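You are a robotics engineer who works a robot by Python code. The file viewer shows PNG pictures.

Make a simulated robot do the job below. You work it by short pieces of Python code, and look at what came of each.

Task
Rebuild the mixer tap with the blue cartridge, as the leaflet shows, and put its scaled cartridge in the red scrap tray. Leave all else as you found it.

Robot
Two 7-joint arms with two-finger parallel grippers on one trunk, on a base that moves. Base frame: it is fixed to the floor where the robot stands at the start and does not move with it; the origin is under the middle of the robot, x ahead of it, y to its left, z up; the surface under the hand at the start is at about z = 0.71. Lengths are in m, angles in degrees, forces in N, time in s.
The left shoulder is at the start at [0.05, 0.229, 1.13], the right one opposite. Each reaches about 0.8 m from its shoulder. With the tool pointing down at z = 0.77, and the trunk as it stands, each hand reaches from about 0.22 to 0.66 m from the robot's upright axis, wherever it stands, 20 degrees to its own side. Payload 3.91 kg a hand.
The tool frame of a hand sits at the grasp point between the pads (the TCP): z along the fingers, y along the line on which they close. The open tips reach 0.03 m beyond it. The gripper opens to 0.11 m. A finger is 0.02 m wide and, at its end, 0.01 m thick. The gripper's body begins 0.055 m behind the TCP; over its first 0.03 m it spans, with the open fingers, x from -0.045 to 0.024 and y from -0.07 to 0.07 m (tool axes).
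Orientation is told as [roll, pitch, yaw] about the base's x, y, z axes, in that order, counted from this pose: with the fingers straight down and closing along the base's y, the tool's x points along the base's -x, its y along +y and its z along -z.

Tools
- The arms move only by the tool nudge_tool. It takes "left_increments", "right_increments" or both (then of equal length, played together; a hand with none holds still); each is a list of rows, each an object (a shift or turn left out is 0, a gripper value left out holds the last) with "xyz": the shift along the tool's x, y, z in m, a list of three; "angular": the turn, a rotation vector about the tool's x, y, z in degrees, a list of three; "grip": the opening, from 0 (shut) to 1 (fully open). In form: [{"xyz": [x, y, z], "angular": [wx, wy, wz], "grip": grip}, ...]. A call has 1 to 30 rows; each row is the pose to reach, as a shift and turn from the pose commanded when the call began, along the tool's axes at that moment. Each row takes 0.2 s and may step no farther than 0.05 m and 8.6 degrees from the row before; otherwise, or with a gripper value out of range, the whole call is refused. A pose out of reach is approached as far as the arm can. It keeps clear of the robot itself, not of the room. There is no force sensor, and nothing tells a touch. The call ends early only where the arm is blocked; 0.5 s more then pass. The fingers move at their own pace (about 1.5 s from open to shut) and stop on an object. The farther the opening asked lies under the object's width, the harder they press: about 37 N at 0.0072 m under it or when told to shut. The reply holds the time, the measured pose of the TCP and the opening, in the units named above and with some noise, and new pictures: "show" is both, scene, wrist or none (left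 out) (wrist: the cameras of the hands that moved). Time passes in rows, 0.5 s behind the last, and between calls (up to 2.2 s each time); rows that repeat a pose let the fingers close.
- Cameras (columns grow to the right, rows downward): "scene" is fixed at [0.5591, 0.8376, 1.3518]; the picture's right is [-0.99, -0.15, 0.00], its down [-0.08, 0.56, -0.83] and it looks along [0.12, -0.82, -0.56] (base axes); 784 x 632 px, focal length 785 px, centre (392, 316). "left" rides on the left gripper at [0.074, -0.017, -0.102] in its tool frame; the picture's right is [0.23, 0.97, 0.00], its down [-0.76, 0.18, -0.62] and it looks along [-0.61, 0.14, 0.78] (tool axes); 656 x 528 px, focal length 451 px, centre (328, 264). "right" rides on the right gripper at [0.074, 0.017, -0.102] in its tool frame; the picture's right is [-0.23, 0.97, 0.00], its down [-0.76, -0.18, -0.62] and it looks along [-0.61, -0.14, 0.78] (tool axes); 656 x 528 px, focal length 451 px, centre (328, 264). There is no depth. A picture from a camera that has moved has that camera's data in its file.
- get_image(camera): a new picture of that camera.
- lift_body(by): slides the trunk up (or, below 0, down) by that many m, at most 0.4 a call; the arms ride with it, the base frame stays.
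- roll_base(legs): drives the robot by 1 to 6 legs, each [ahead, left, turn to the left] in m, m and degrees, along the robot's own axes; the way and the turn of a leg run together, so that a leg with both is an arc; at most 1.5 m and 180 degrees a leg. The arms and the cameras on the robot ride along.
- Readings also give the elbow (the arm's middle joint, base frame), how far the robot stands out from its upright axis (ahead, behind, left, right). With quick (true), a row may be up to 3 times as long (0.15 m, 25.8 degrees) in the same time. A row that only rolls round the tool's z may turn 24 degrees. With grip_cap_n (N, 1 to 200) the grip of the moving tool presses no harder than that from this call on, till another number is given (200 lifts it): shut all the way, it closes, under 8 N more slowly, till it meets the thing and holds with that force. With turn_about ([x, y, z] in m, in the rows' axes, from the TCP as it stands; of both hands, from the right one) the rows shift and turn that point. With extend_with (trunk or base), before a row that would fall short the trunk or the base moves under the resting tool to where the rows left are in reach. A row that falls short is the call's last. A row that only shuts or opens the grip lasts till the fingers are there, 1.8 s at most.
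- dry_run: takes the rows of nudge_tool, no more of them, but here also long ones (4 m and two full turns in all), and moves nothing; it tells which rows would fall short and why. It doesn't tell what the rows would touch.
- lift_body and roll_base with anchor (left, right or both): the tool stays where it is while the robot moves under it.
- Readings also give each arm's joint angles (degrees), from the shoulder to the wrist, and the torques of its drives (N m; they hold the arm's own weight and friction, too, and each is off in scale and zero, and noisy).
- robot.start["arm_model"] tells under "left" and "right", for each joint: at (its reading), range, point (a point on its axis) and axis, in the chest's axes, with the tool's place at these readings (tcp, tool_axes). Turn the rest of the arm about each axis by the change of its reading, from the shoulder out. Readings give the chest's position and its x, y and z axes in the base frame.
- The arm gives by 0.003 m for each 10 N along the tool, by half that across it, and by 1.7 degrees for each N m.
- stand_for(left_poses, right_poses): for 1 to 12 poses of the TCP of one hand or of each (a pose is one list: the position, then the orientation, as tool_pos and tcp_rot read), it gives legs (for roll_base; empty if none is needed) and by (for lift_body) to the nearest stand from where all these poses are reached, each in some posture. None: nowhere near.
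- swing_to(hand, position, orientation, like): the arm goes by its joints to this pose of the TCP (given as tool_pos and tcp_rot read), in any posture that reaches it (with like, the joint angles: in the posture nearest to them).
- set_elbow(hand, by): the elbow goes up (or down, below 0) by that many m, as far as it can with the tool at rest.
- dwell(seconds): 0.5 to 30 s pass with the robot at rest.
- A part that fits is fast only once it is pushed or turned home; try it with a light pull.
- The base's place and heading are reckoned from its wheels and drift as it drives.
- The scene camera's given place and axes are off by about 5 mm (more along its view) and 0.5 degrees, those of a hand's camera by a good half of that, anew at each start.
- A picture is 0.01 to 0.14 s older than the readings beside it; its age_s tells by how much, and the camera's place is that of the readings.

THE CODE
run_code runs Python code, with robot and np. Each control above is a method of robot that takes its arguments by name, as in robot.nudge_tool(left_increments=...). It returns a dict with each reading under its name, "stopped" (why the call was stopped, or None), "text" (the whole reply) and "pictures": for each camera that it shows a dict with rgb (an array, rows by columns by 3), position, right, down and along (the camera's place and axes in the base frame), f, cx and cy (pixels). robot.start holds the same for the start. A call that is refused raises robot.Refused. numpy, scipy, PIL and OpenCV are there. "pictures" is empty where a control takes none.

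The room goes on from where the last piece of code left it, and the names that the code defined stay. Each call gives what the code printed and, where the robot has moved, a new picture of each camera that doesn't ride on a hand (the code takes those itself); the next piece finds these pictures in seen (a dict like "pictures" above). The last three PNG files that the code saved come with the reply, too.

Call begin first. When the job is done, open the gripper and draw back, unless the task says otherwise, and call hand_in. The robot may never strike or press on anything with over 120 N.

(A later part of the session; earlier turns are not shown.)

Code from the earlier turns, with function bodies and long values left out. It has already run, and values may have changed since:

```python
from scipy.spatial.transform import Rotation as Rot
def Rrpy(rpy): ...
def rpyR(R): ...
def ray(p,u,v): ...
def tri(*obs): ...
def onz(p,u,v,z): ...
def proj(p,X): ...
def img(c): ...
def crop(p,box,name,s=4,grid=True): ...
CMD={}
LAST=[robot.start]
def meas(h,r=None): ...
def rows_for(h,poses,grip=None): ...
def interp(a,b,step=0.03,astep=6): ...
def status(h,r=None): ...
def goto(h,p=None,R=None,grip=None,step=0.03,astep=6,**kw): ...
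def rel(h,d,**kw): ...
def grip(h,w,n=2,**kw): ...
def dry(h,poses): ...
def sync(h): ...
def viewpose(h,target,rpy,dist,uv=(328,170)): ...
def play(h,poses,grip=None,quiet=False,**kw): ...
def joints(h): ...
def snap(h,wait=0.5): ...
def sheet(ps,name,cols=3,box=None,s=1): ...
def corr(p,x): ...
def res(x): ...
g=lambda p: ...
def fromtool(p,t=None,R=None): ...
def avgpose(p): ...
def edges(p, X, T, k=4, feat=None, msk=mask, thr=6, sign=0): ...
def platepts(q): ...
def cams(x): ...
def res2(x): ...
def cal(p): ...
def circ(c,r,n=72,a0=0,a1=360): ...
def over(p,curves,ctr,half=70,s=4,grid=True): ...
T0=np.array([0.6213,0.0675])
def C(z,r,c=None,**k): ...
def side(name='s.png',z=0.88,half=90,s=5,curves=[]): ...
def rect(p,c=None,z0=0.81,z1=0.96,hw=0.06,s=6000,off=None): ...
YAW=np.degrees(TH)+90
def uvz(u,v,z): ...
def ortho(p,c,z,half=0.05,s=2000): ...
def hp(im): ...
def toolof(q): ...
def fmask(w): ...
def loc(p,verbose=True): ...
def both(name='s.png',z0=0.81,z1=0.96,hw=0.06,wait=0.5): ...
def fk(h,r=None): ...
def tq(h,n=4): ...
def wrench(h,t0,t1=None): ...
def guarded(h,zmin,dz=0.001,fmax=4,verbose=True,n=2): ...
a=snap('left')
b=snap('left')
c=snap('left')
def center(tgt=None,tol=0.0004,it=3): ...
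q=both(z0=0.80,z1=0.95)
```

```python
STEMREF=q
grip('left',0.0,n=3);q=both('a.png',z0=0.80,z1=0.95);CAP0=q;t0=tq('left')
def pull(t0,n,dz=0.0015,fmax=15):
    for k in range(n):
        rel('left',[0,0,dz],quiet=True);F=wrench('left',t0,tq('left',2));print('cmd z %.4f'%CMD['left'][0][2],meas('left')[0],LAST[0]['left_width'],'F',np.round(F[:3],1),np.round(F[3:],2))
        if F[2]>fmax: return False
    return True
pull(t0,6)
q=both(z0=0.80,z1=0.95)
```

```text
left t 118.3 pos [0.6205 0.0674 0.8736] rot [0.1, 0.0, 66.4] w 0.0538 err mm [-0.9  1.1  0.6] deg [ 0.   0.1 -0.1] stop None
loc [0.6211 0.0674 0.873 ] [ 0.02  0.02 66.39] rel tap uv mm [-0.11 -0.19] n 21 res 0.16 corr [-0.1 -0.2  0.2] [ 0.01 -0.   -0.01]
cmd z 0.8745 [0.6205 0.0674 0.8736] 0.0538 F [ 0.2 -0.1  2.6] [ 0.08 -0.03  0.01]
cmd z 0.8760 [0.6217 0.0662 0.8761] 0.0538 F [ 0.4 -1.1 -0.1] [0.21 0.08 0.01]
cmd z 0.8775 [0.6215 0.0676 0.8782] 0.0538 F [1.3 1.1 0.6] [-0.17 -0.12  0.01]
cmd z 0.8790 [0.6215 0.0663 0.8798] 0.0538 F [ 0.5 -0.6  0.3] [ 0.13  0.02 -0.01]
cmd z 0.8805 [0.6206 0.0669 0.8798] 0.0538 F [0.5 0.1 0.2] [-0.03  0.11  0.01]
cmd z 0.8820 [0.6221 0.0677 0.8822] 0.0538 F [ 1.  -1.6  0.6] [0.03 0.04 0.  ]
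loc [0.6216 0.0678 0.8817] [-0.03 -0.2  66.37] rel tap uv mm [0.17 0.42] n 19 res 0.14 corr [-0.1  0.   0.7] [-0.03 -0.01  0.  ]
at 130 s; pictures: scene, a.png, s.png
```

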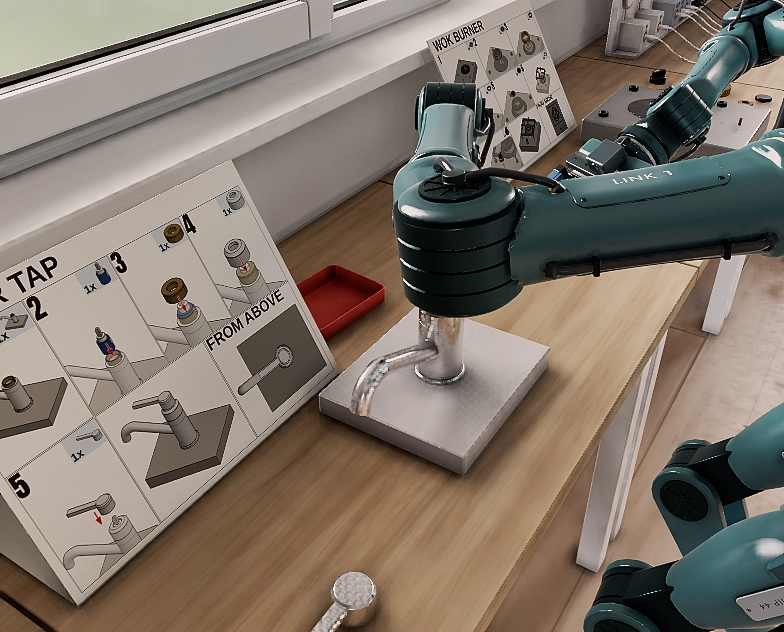

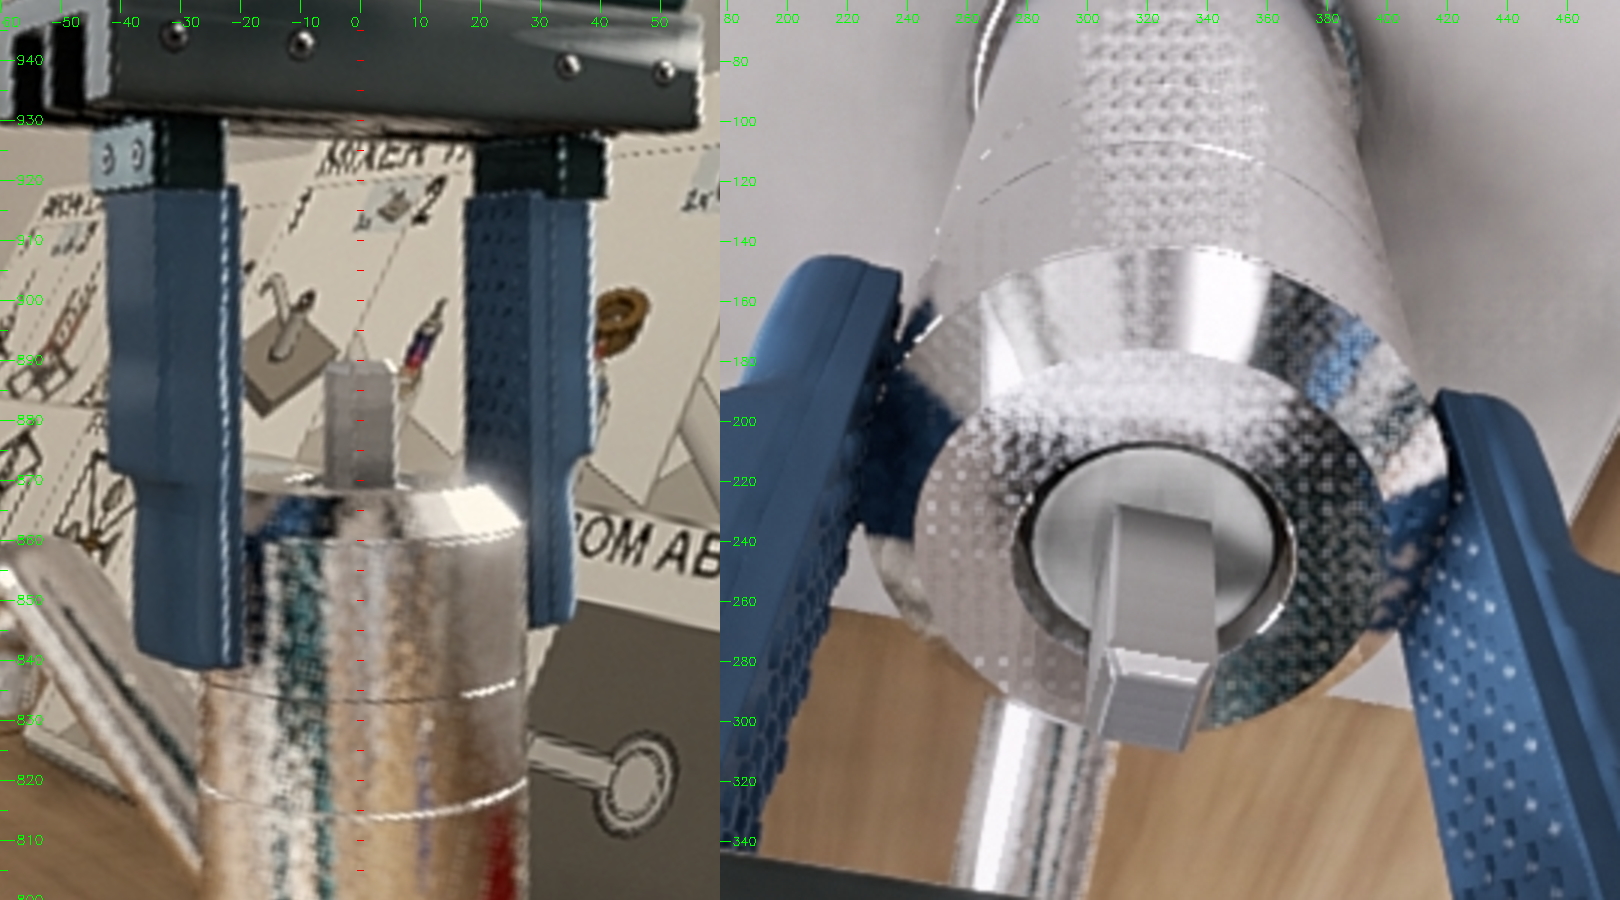

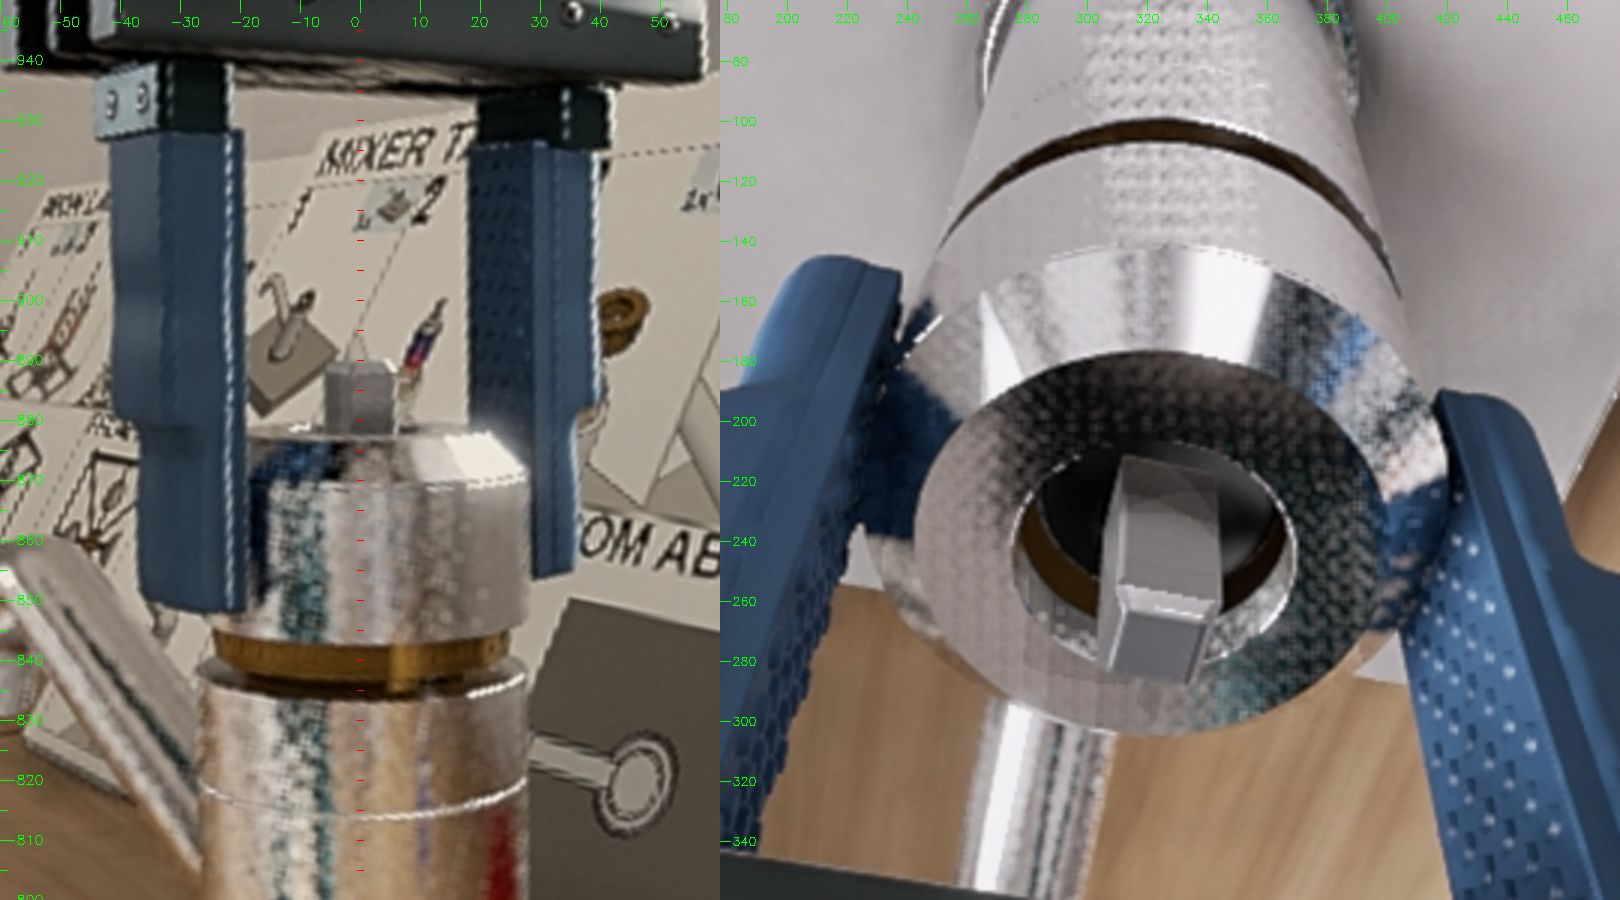

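```python
rel('left',[0,0,0.025],step=0.003);print(np.round(wrench('left',t0),1))
goto('left',[*T0,0.95],step=0.008);q=both(z0=0.81,z1=0.96);CAPREF=q
goto('left',uvz(0.45,0.55,0.95));goto('left',uvz(0.45,0.55,0.79));goto('left',uvz(0.45,0.55,0.750),step=0.012)
print(guarded('left',0.739,fmax=2.5))
```

```text
left t 132.5 pos [0.6206 0.0663 0.9082] rot [-0.1, -0.2, 66.4] w 0.0538 err mm [-0.8 -0.   1.2] deg [ 0.1 -0.2 -0.1] stop None
[ 0.7 -3.3  0.7  0.7  0.2  0. ]
left t 134.1 pos [0.621  0.0684 0.9514] rot [0.0, -0.2, 66.4] w 0.0538 err mm [-0.3  0.9  1.4] deg [ 0.2 -0.1 -0.1] stop None
loc [0.6211 0.067  0.9502] [-0.09 -0.03 66.37] rel tap uv mm [ 0.01 -0.59] n 26 res 0.17 corr [-0.6 -0.7 -0.1] [ 0.09 -0.07 -0.03]
left t 136.9 pos [0.6321 0.3251 0.9487] rot [-0.1, 0.1, 66.3] w 0.0538 err mm [ 0.4 -0.3 -1.3] deg [-0.1 -0.1 -0.2] stop None
left t 138.6 pos [0.6326 0.3257 0.7911] rot [-0.1, 0.0, 66.4] w 0.0538 err mm [0.9 0.3 1.1] deg [-0.  -0.1 -0.1] stop None
left t 139.9 pos [0.6305 0.3268 0.7494] rot [-0.1, 0.0, 66.2] w 0.0538 err mm [-1.2  1.4 -0.6] deg [-0.  -0.1 -0.3] stop None
cmd z 0.7490 meas [0.6324 0.3263 0.7499] F [ 0.1 -0.4 -0.2] [0.09 0.02 0.01]
cmd z 0.7480 meas [0.6302 0.3249 0.7481] F [ 0.4 -0.7 -0.7] [0.12 0.05 0.03]
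cmd z 0.7470 meas [0.6333 0.3268 0.7471] F [ 0.2 -0.2 -0. ] [0.02 0.03 0.02]
cmd z 0.7460 meas [0.6313 0.3267 0.7463] F [ 0.5 -0.7 -0.8] [0.14 0.09 0.01]
cmd z 0.7450 meas [0.6313 0.3267 0.7463] F [-0.3  0.2 -0.3] [-0.04 -0.08  0.03]
cmd z 0.7440 meas [0.6317 0.3265 0.7437] F [-0.1 -0.6 -0.2] [ 0.1  -0.02  0.01]
cmd z 0.7430 meas [0.6301 0.326  0.7448] F [-0.4  0.1 -1.3] [-0.03 -0.03  0.02]
cmd z 0.7420 meas [0.6305 0.3261 0.7448] F [ 1.2  0.  -3. ] [-0.04 -0.05 -0.01]
True
at 153 s; pictures: scene, s.png
```

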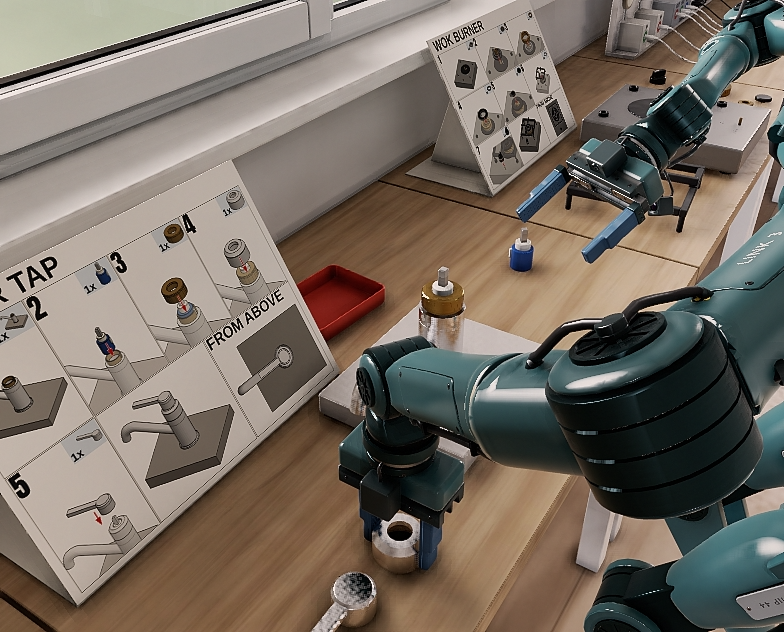

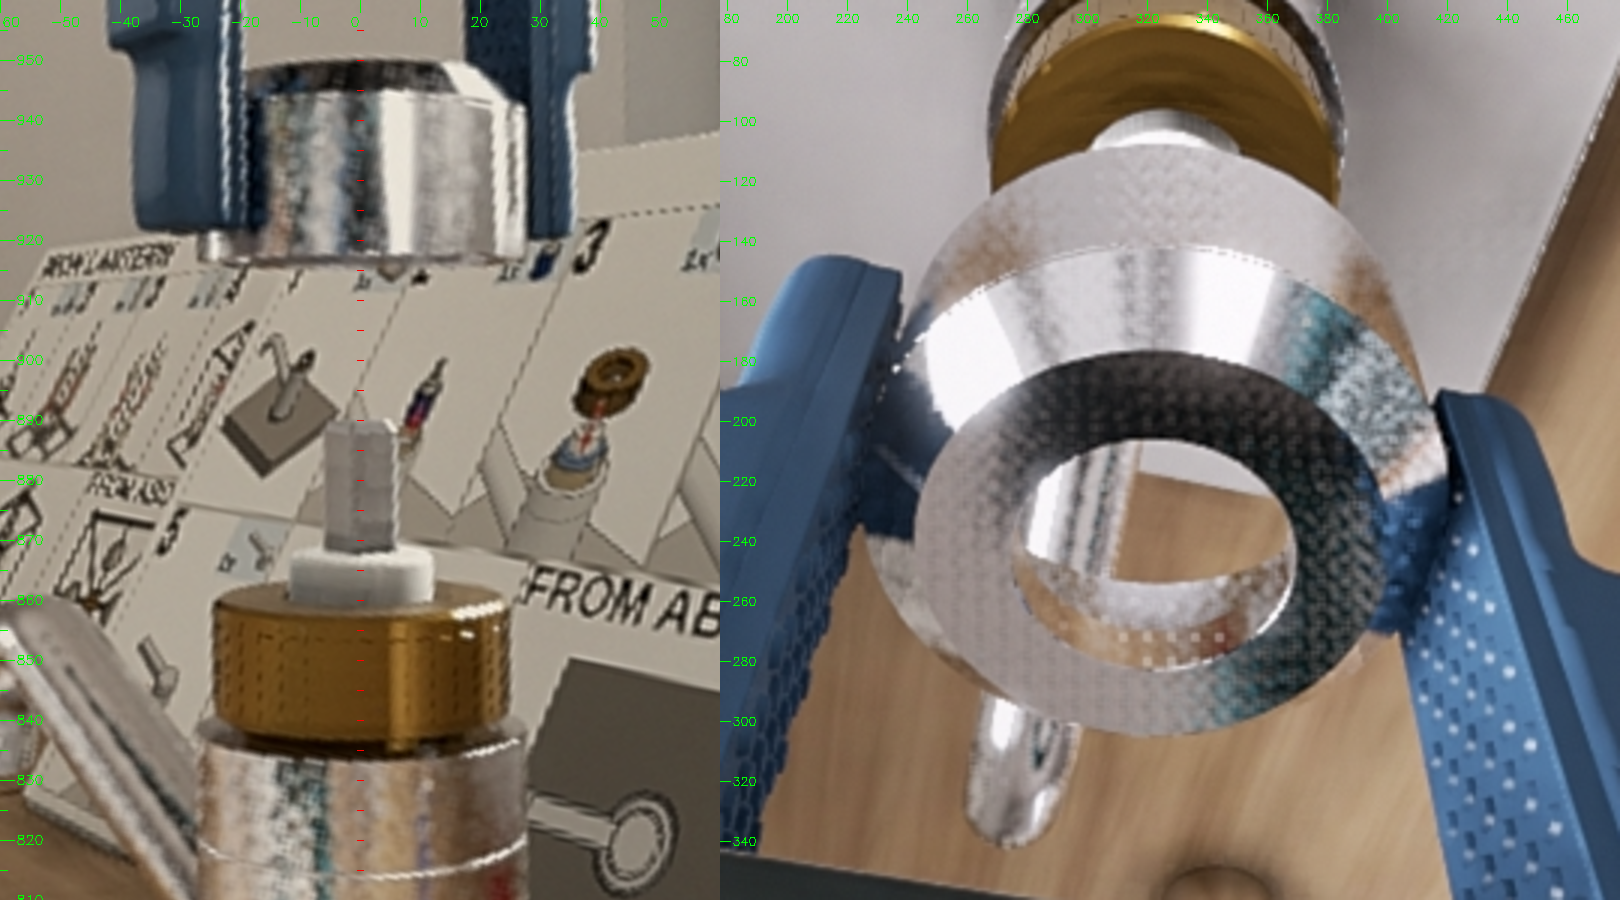

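```python
rel('left',[0,0,0.0007]);PC=CMD['left'][0].copy()
for w in (0.055,0.06): grip('left',w,n=2,quiet=True)
grip('left',0.08);b=snap('left');CAPPARK=b
rel('left',[0,0,0.06],step=0.015);c=snap('left')
sheet([b,c],'a.png',cols=2,box=(178,60,478,360),s=2)
goto('left',uvz(0.45,0.55,0.95),grip=0.072/0.11)
goto('left',[*T0,0.95]);NUTTOP=loc(snap('left'))
goto('left',R=[0,0,YAW-120],astep=8);joints('left')
goto('left',[*T0,0.91],step=0.015);goto('left',[*T0,0.873],step=0.01);center();joints('left')
q=both(z0=0.80,z1=0.95)
```

```text
left t 153.2 pos [0.6305 0.3261 0.7448] rot [0.1, 0.0, 66.5] w 0.0538 err mm [-1.2  0.7  2.1] deg [ 0.   0.1 -0. ] stop None
left t 156.0 pos [0.6326 0.3265 0.7431] rot [0.1, 0.0, 66.5] w 0.0799 err mm [0.9 1.1 0.4] deg [ 0.   0.1 -0. ] stop None
left t 157.8 pos [0.6313 0.3256 0.8037] rot [-0.1, 0.1, 66.3] w 0.0799 err mm [-0.4  0.2  1. ] deg [-0.1 -0.1 -0.2] stop None
left t 159.8 pos [0.6324 0.323  0.9514] rot [0.0, 0.1, 66.3] w 0.0718 err mm [ 0.7 -2.4  1.4] deg [-0.1  0.  -0.2] stop None
left t 162.0 pos [0.6205 0.0665 0.9513] rot [0.1, -0.1, 66.3] w 0.0718 err mm [-0.8 -1.   1.3] deg [ 0.1  0.1 -0.2] stop None
loc [0.6205 0.0661 0.9509] [-0.07 -0.05 66.35] rel tap uv mm [-0.15 -1.63] n 34 res 0.07 corr [0.  0.1 0.3] [-0.02  0.01 -0.02]
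left t 165.9 pos [0.6213 0.069  0.9496] rot [0.3, 0.2, -53.5] w 0.0718 err mm [ 0.   1.5 -0.4] deg [ 0.3 -0.1 -0. ] stop None
left [84.2, 43.4, -82.8, 106.1, -93.2, 94.4, -146.3] tq [12.74, -0.79, 5.44, 0.11, 0.24, 0.25, 0.1] elbow [0.5882, 0.3651, 1.1212]
left t 167.0 pos [0.6214 0.0684 0.9095] rot [0.3, 0.2, -53.3] w 0.0718 err mm [ 0.1  0.9 -0.5] deg [ 0.3 -0.1  0.2] stop None
left t 168.3 pos [0.6203 0.0688 0.8731] rot [0.2, 0.2, -53.3] w 0.0718 err mm [-1.   1.3  0.1] deg [ 0.3 -0.   0.2] stop None
loc [0.6212 0.0683 0.8728] [  0.21   0.18 -53.3 ] rel tap uv mm [-0.41  0.66] n 29 res 0.11 corr [ 0.4 -0.2  0.4] [ 0.    0.03 -0.03]
loc [0.6213 0.0674 0.8729] [  0.2    0.14 -53.28] rel tap uv mm [-0.01 -0.09] n 29 res 0.08 corr [-0.4  0.2  0.3] [-0.02 -0.05 -0.03]
left [76.5, 42.6, -87.1, 104.1, -101.2, 86.6, -146.9] tq [12.76, -0.57, 5.35, 0.94, 0.19, 0.21, 0.03] elbow [0.5834, 0.3622, 1.0881]
loc [0.6212 0.0675 0.8728] [  0.19   0.14 -53.27] rel tap uv mm [-0.05 -0.07] n 28 res 0.08 corr [-0.4  0.2  0.3] [-0.02 -0.05 -0.04]
at 170 s; pictures: scene, a.png, s.png
```

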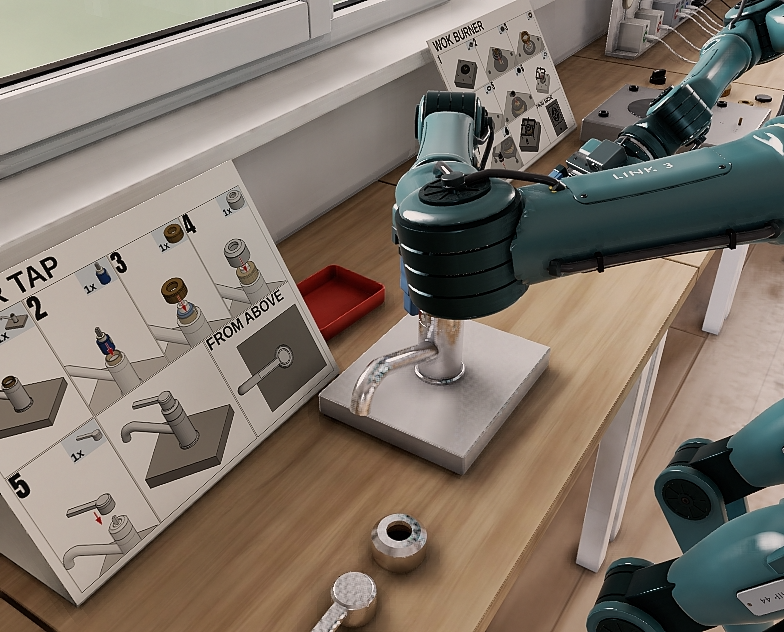

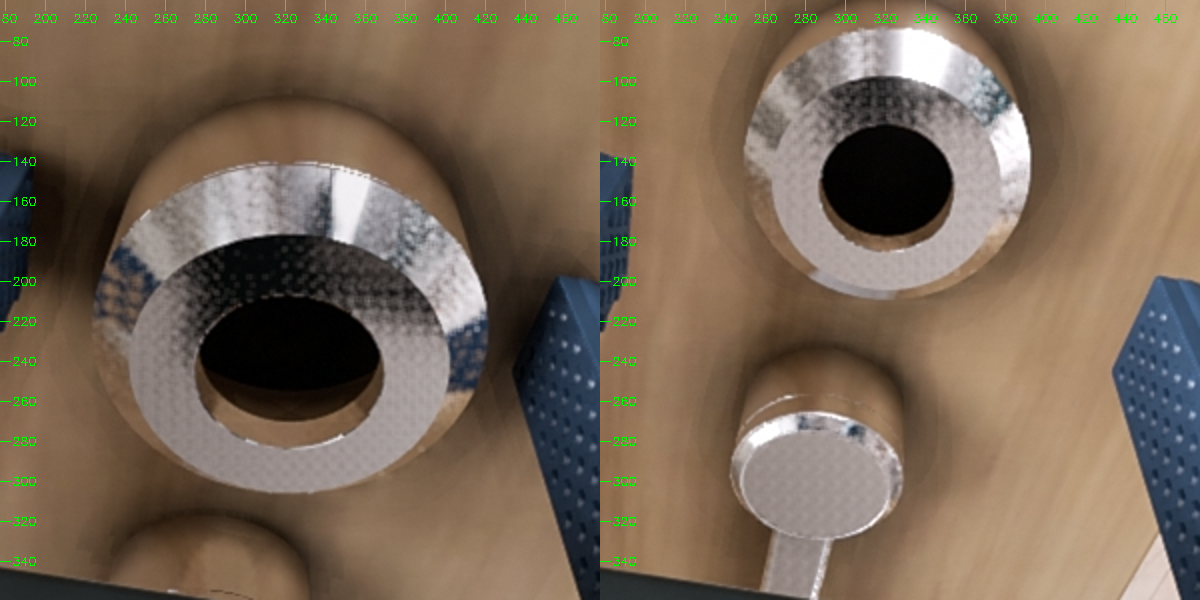

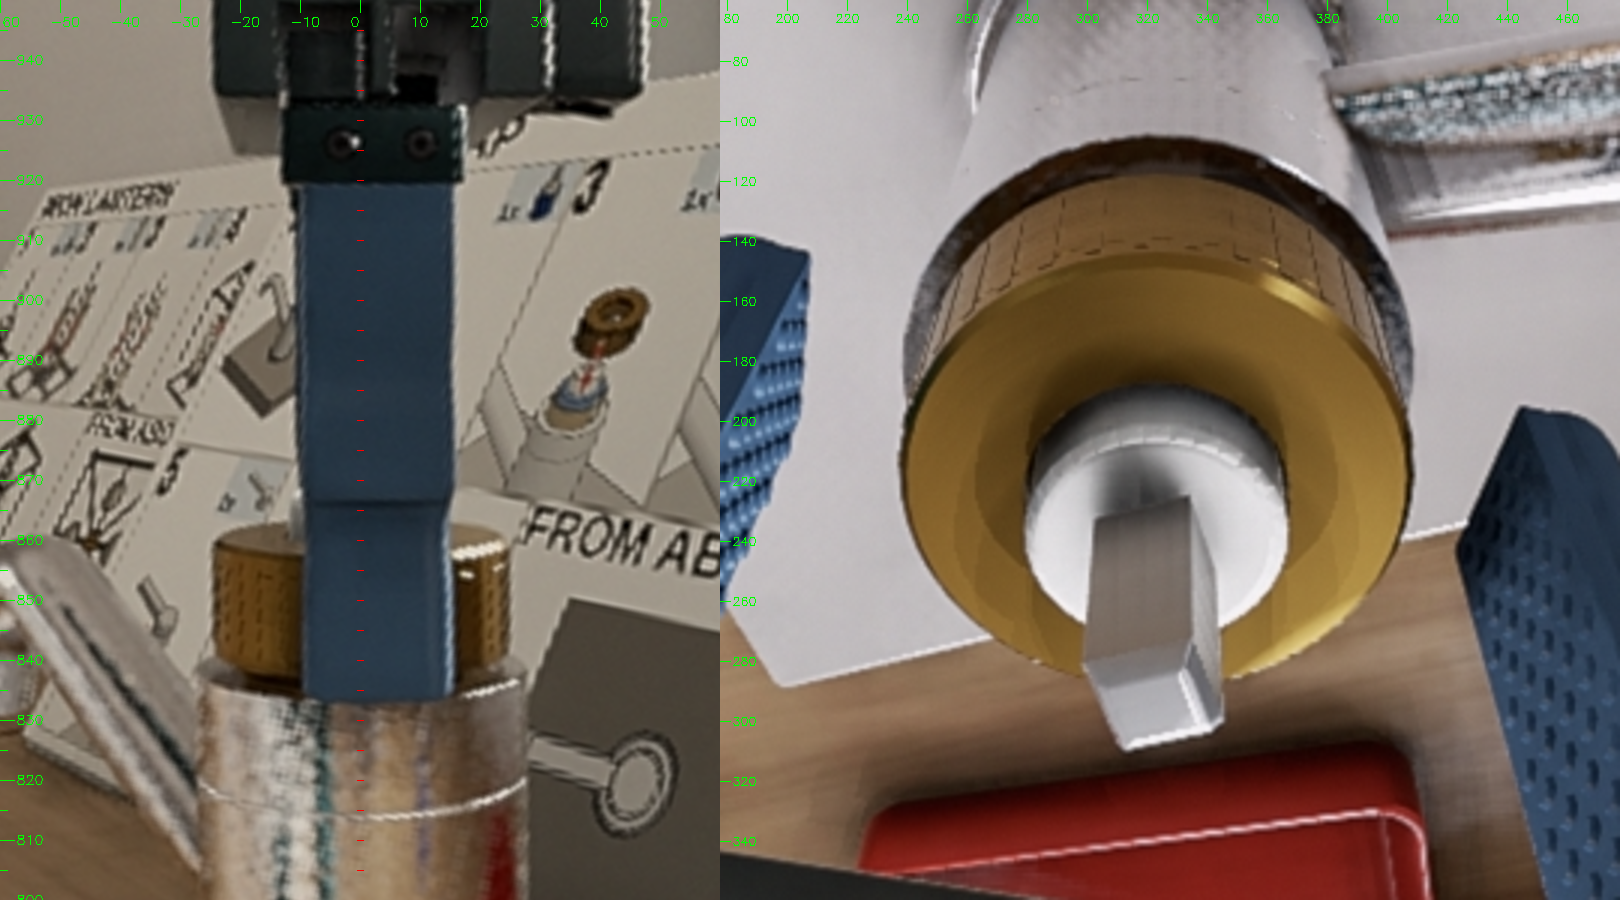

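```python
grip('left',0.0,n=3);q=both('a.png',z0=0.80,z1=0.95);NUT0=q;t0=tq('left');ZN=CMD['left'][0].copy()
ok=pull(t0,6,fmax=13)
q=both(z0=0.80,z1=0.95)
```

```text
left t 171.4 pos [0.6213 0.0692 0.8725] rot [0.3, 0.2, -53.3] w 0.0481 err mm [-0.1  2.5 -0.5] deg [ 0.3 -0.1  0.2] stop None
loc [0.6212 0.0675 0.8728] [  0.2    0.14 -53.28] rel tap uv mm [-0.1  -0.09] n 27 res 0.05 corr [-0.4  0.2  0.3] [-0.02 -0.05 -0.02]
cmd z 0.8745 [0.6213 0.0692 0.8725] 0.0481 F [ 0.9 -0.4  2.7] [ 0.18  0.23 -0.  ]
cmd z 0.8760 [0.6213 0.0692 0.8725] 0.0481 F [0.4 0.8 8. ] [-0.07 -0.16  0.06]
cmd z 0.8775 [0.6213 0.0692 0.8725] 0.0481 F [ 1.2  0.7 11.2] [-0.05 -0.14 -0.01]
cmd z 0.8790 [0.6213 0.0692 0.8725] 0.0481 F [ 1.8  0.4 15.9] [ 0.1  -0.24  0.08]
loc [0.6213 0.0675 0.8728] [  0.11   0.21 -53.28] rel tap uv mm [ 0.01 -0.01] n 28 res 0.1 corr [-0.3  0.2  0.3] [-0.02 -0.05 -0.03]
at 180 s; pictures: scene, a.png, s.png
```

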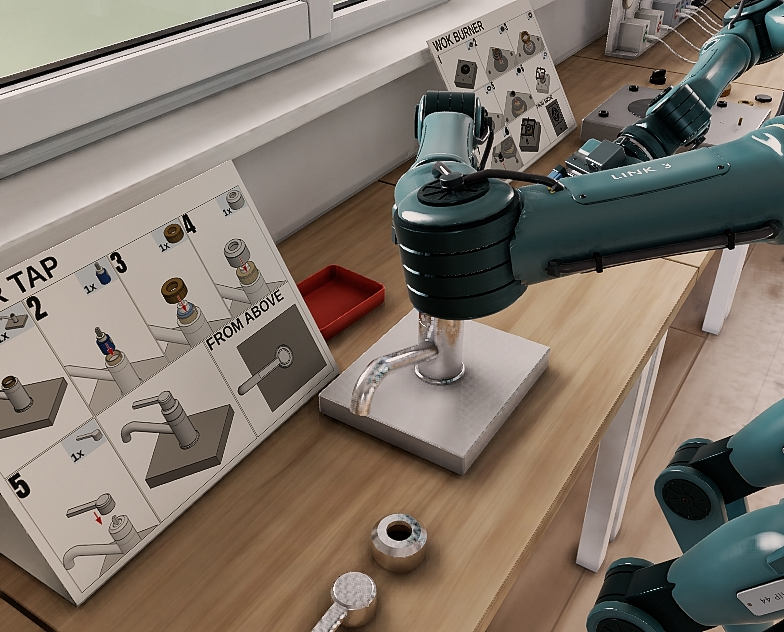

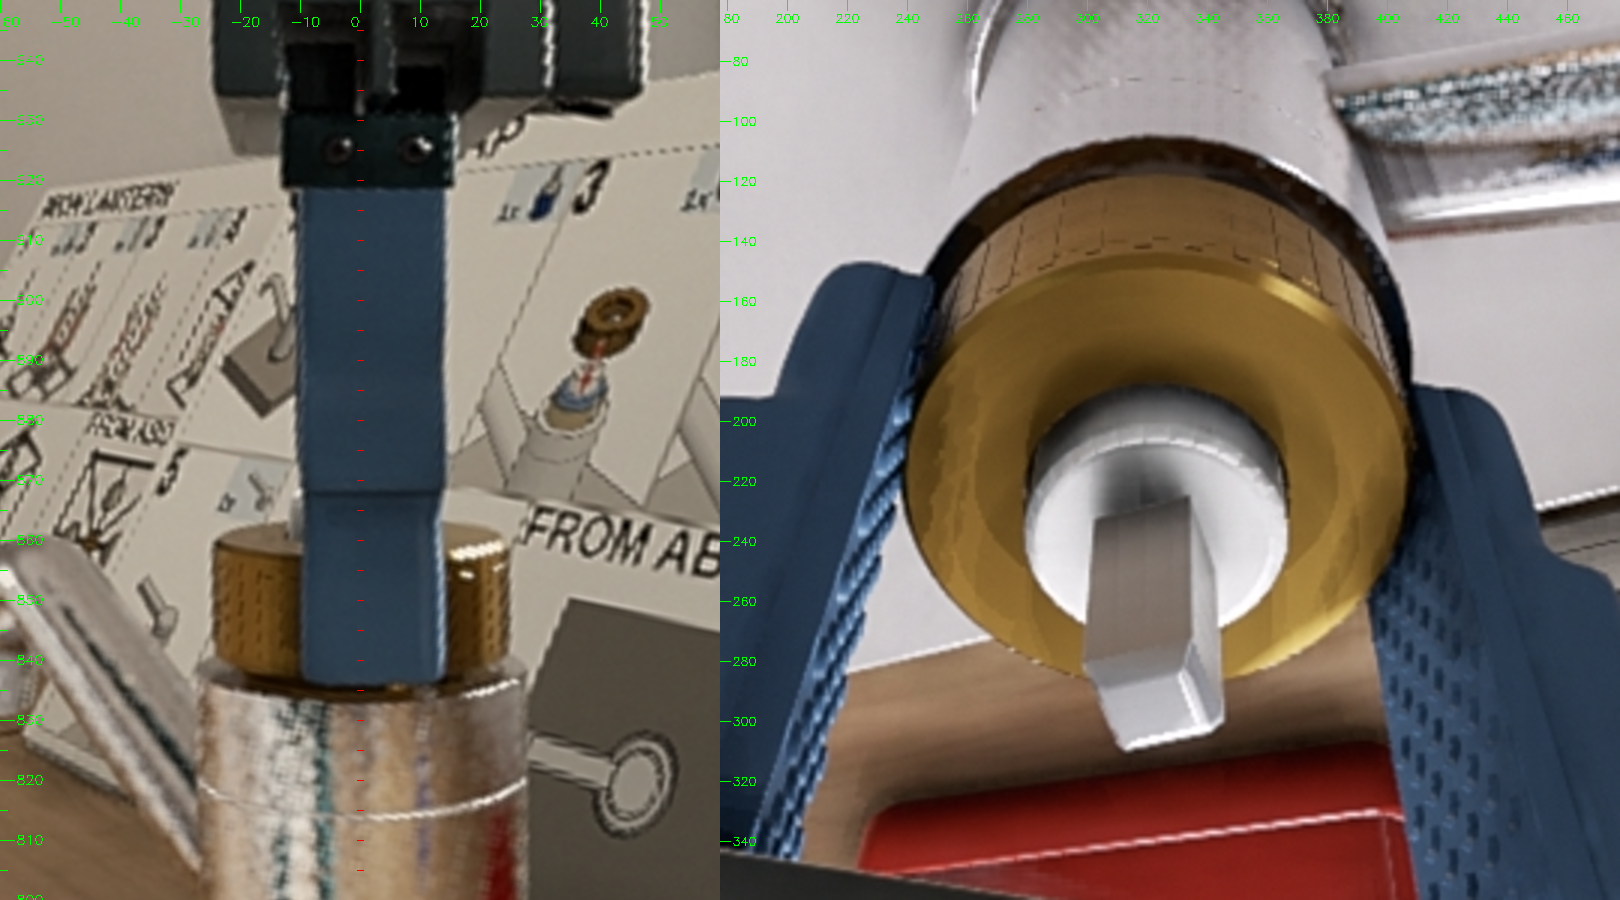

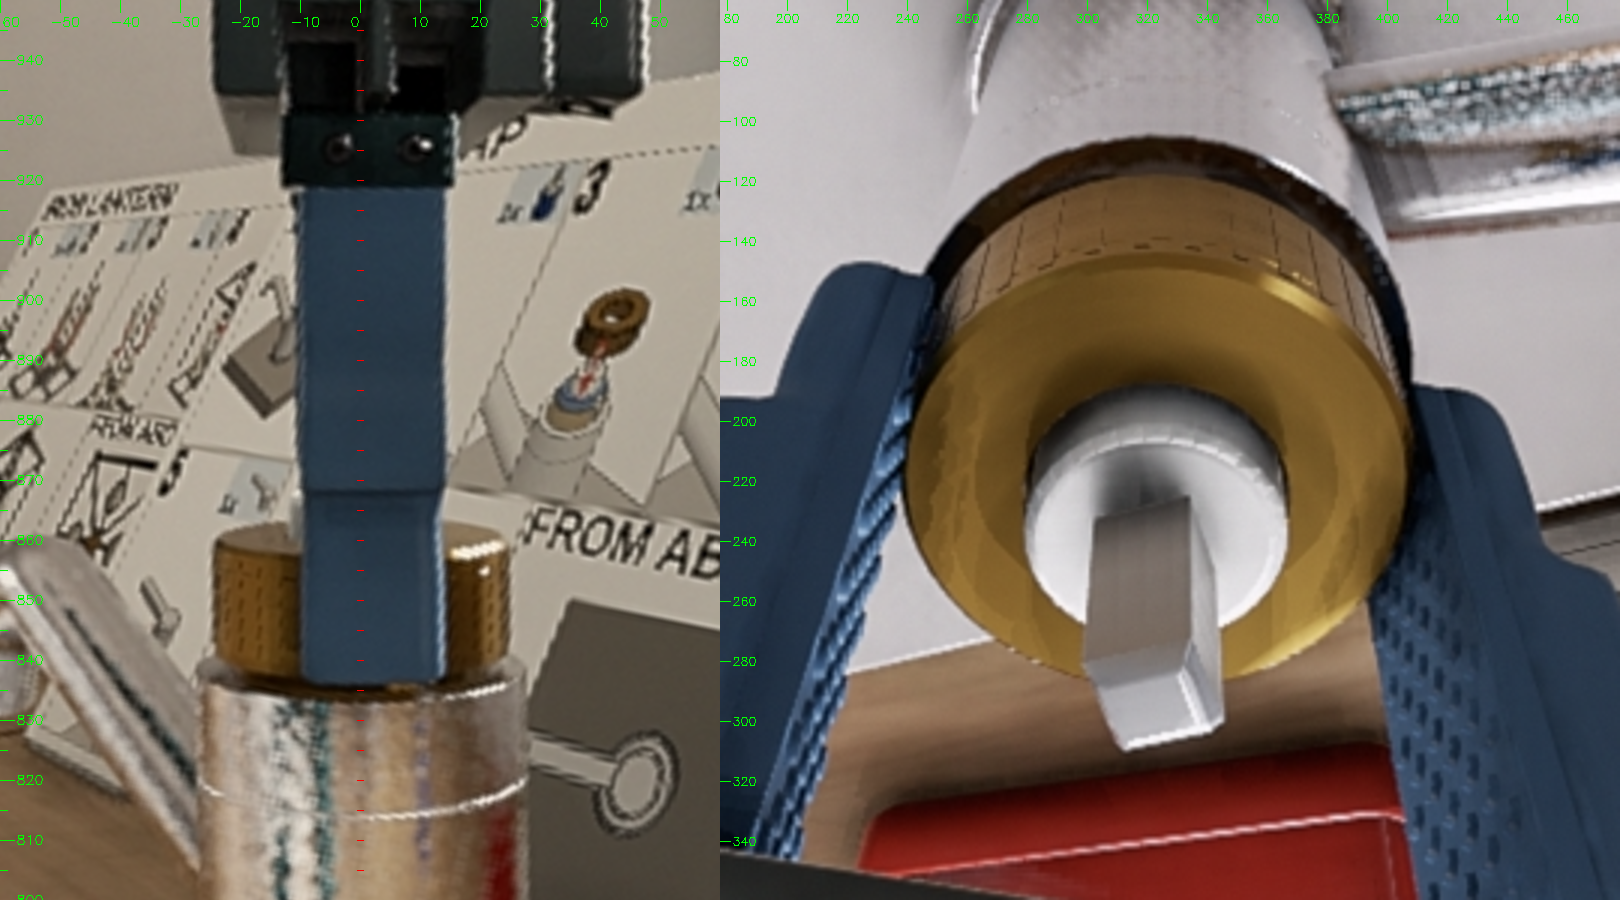

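```python
goto('left',ZN,step=0.003);t0=tq('left')
NY=[YAW-120]
def turn(d,dz=0.,astep=4,n=2,verbose=True):
    NY[0]+=d
    p0,Ra=CMD['left'];k=int(np.ceil(abs(d)/astep))
    poses=[(p0+np.array([0,0,dz*i/k]),Rot.from_euler('z',d*i/k,degrees=True).as_matrix()@Ra) for i in range(1,k+1)]
    play('left',poses,quiet=True);t1=tq('left',n);F=wrench('left',t0,t1)
    p,R=meas('left');lag=Rot.from_matrix(CMD['left'][1]@R.T).as_rotvec(degrees=True)[2]
    if verbose: print('yaw %.1f lag %.1f cmdz %.4f'%(NY[0],lag,CMD['left'][0][2]),p,'w',LAST[0]['left_width'],'F',np.round(F[:3],1),np.round(F[3:],2),'j7',LAST[0]['left_joint angles'][6],round(t1[6],2))
    return F,lag
for k in range(10):
    F,lag=turn(1 if k<4 else 2)
    if abs(F[5])>1.5: break
q=both(z0=0.80,z1=0.95)
```

```text
left t 180.5 pos [0.6213 0.0692 0.8725] rot [0.2, 0.3, -53.3] w 0.0481 err mm [-0.1  2.5 -0.5] deg [0.4 0.  0.2] stop None
yaw -52.5 lag 0.3 cmdz 0.8730 [0.6213 0.0692 0.8725] w 0.0481 F [-3.6  0.1 -1.7] [0.01 0.04 0.04] j7 -146.2 0.08
yaw -51.5 lag 0.2 cmdz 0.8730 [0.6213 0.0692 0.8725] w 0.0481 F [-2.7 -0.3 -4.9] [0.59 0.32 0.04] j7 -145.3 0.08
yaw -50.5 lag 0.0 cmdz 0.8730 [0.6213 0.0692 0.8725] w 0.0481 F [-1.9 -1.3 -4.9] [0.95 0.56 0.08] j7 -144.1 0.12
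yaw -49.5 lag 0.1 cmdz 0.8730 [0.6213 0.0692 0.8725] w 0.0481 F [-2.9 -0.  -4.9] [0.69 0.2  0.11] j7 -143.2 0.16
yaw -47.5 lag 0.1 cmdz 0.8730 [0.6213 0.0692 0.8725] w 0.0481 F [-6.   0.8  0.5] [0.48 0.17 0.08] j7 -141.2 0.12
yaw -45.5 lag 0.2 cmdz 0.8730 [0.6214 0.0692 0.8725] w 0.0481 F [-5.7  1.3  0.5] [0.34 0.37 0.01] j7 -139.2 0.06
yaw -43.5 lag 0.3 cmdz 0.8730 [0.6214 0.0693 0.8726] w 0.0481 F [-3.4  0.3 -2. ] [0.55 0.08 0.1 ] j7 -137.4 0.15
yaw -41.5 lag 0.0 cmdz 0.8730 [0.6214 0.0693 0.8726] w 0.0481 F [-5.3  1.5 -1.7] [ 0.15  0.51 -0.04] j7 -135.1 0.0
yaw -39.5 lag 0.0 cmdz 0.8730 [0.6214 0.0693 0.8726] w 0.0481 F [-4.8  0.5  0.2] [ 0.54  0.71 -0.03] j7 -133.1 0.02
yaw -37.5 lag -0.1 cmdz 0.8730 [0.6214 0.0693 0.8726] w 0.0481 F [-6.4  1.5 -2.5] [0.18 0.25 0.03] j7 -131.2 0.08
loc [0.6215 0.0678 0.8728] [  0.03   0.13 -37.45] rel tap uv mm [0.08 0.4 ] n 26 res 0.07 corr [-0.6  0.4 -0.4] [-0.01 -0.07 -0.01]
at 198 s; pictures: scene, s.png
```

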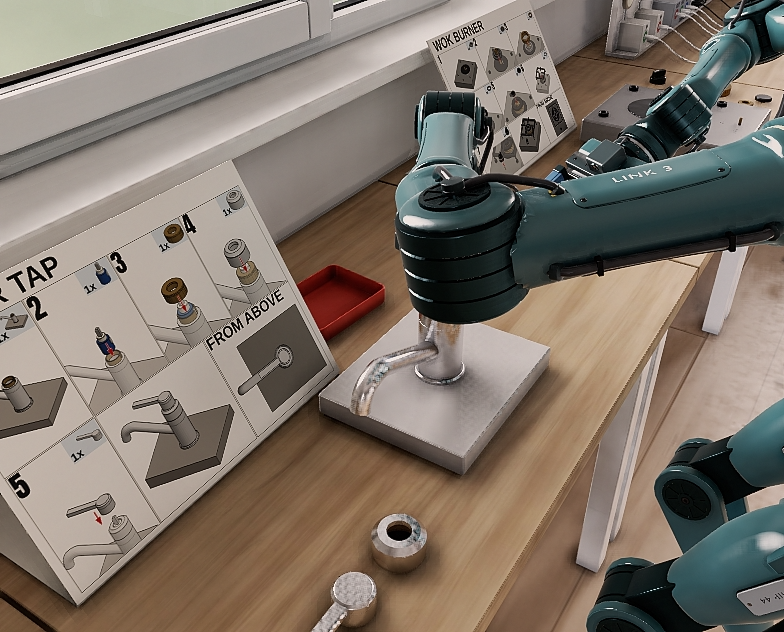

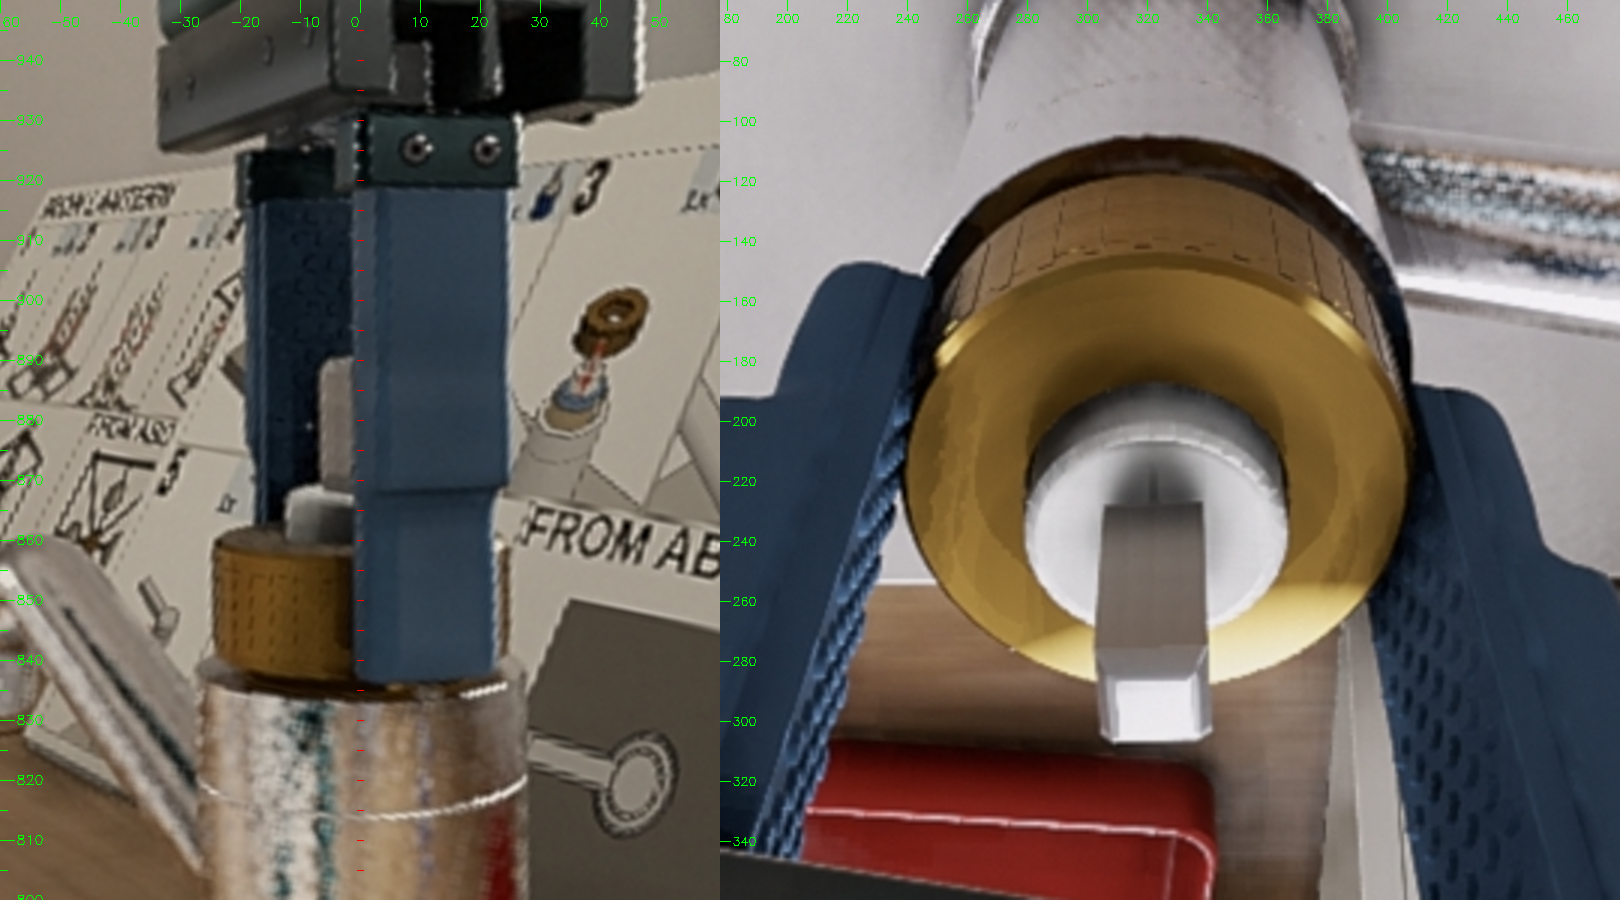

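```python
LOG=[]
rel('left',[0,0,0.001],quiet=True)
for k in range(8):
    F,lag=turn(15,dz=0.0001,astep=5)
    q=loc(snap('left'));LOG.append((NY[0],q['tt'][2],F[2],F[5]))
    if abs(F[5])>0.8 or np.linalg.norm(F[:3])>20: break
q=both(z0=0.80,z1=0.95)
```

```text
yaw -22.5 lag 0.0 cmdz 0.8741 [0.6215 0.0694 0.8726] w 0.0481 F [-7.5  2.6 -0.4] [-0.02 -0.05  0.05] j7 -116.3 0.1
loc [0.6215 0.0677 0.8729] [  0.07   0.15 -22.49] rel tap uv mm [0.12 0.32] n 25 res 0.08 corr [-1.1 -0.1  0.2] [-0.01 -0.11 -0.06]
yaw -7.5 lag 0.1 cmdz 0.8742 [0.6215 0.0695 0.8727] w 0.0481 F [-6.3  1.6  0.1] [ 0.18  0.26 -0.  ] j7 -101.6 0.04
loc [0.6217 0.0677 0.8729] [ 0.07  0.12 -7.57] rel tap uv mm [0.29 0.35] n 30 res 0.04 corr [-0.4 -0.1 -0.2] [ 0.03 -0.06 -0.01]
yaw 7.5 lag 0.1 cmdz 0.8743 [0.6215 0.0697 0.8728] w 0.0481 F [-6.1  1.1  2. ] [0.57 0.54 0.  ] j7 -86.6 0.05
loc [0.6216 0.068  0.873 ] [0.03 0.07 7.42] rel tap uv mm [0.09 0.55] n 34 res 0.06 corr [-0.8 -0.5 -0.2] [ 0.07 -0.07 -0.08]
yaw 22.5 lag -0.1 cmdz 0.8744 [0.6217 0.0677 0.8727] w 0.0481 F [-9.3  3.4 -0. ] [-0.14 -0.43  0.07] j7 -71.6 0.12
loc [0.6214 0.0677 0.873 ] [ 0.1  -0.06 22.68] rel tap uv mm [-0.    0.26] n 34 res 0.11 corr [0.2 0.1 0. ] [ 0.02  0.06 -0.02]
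yaw 37.5 lag -0.1 cmdz 0.8745 [0.6217 0.0678 0.8728] w 0.0481 F [-7.3  2.7  0.3] [-0.07  0.15 -0.05] j7 -56.7 -0.01
loc [0.6214 0.0678 0.873 ] [ 0.11 -0.13 37.67] rel tap uv mm [-0.04  0.28] n 29 res 0.11 corr [ 0.1 -0.1 -0.6] [ 0.04  0.04 -0.02]
yaw 52.5 lag -0.1 cmdz 0.8746 [0.6216 0.0679 0.8728] w 0.0481 F [-6.1  1.   1.2] [ 0.3   0.35 -0.04] j7 -41.7 0.0
loc [0.6215 0.0684 0.873 ] [ 0.09 -0.11 52.59] rel tap uv mm [-0.14  0.87] n 26 res 0.12 corr [-0.2  0.3  0.2] [-0.04 -0.03  0.01]
yaw 67.5 lag 0.0 cmdz 0.8747 [0.6215 0.0679 0.8729] w 0.0481 F [-5.6 -0.4 -0.4] [ 0.13 -0.3   0.04] j7 -26.9 0.09
loc [0.6211 0.0679 0.873 ] [ 0.07 -0.22 67.54] rel tap uv mm [-0.31  0.32] n 25 res 0.13 corr [ 0.3  0.2 -0.1] [-0.01  0.03  0.  ]
yaw 82.5 lag 0.0 cmdz 0.8748 [0.6214 0.0679 0.873 ] w 0.0481 F [-4.8 -0.4  0.4] [ 0.01 -0.2   0.01] j7 -12.1 0.06
loc [0.621  0.0678 0.8733] [ 0.1  -0.22 82.6 ] rel tap uv mm [-0.42  0.13] n 32 res 0.11 corr [ 0.4  0.1 -0. ] [-0.02  0.04  0.02]
loc [0.621  0.0678 0.8732] [ 0.1  -0.22 82.61] rel tap uv mm [-0.43  0.14] n 32 res 0.11 corr [0.4 0.1 0. ] [-0.02  0.04  0.01]
at 218 s; pictures: scene, s.png
```

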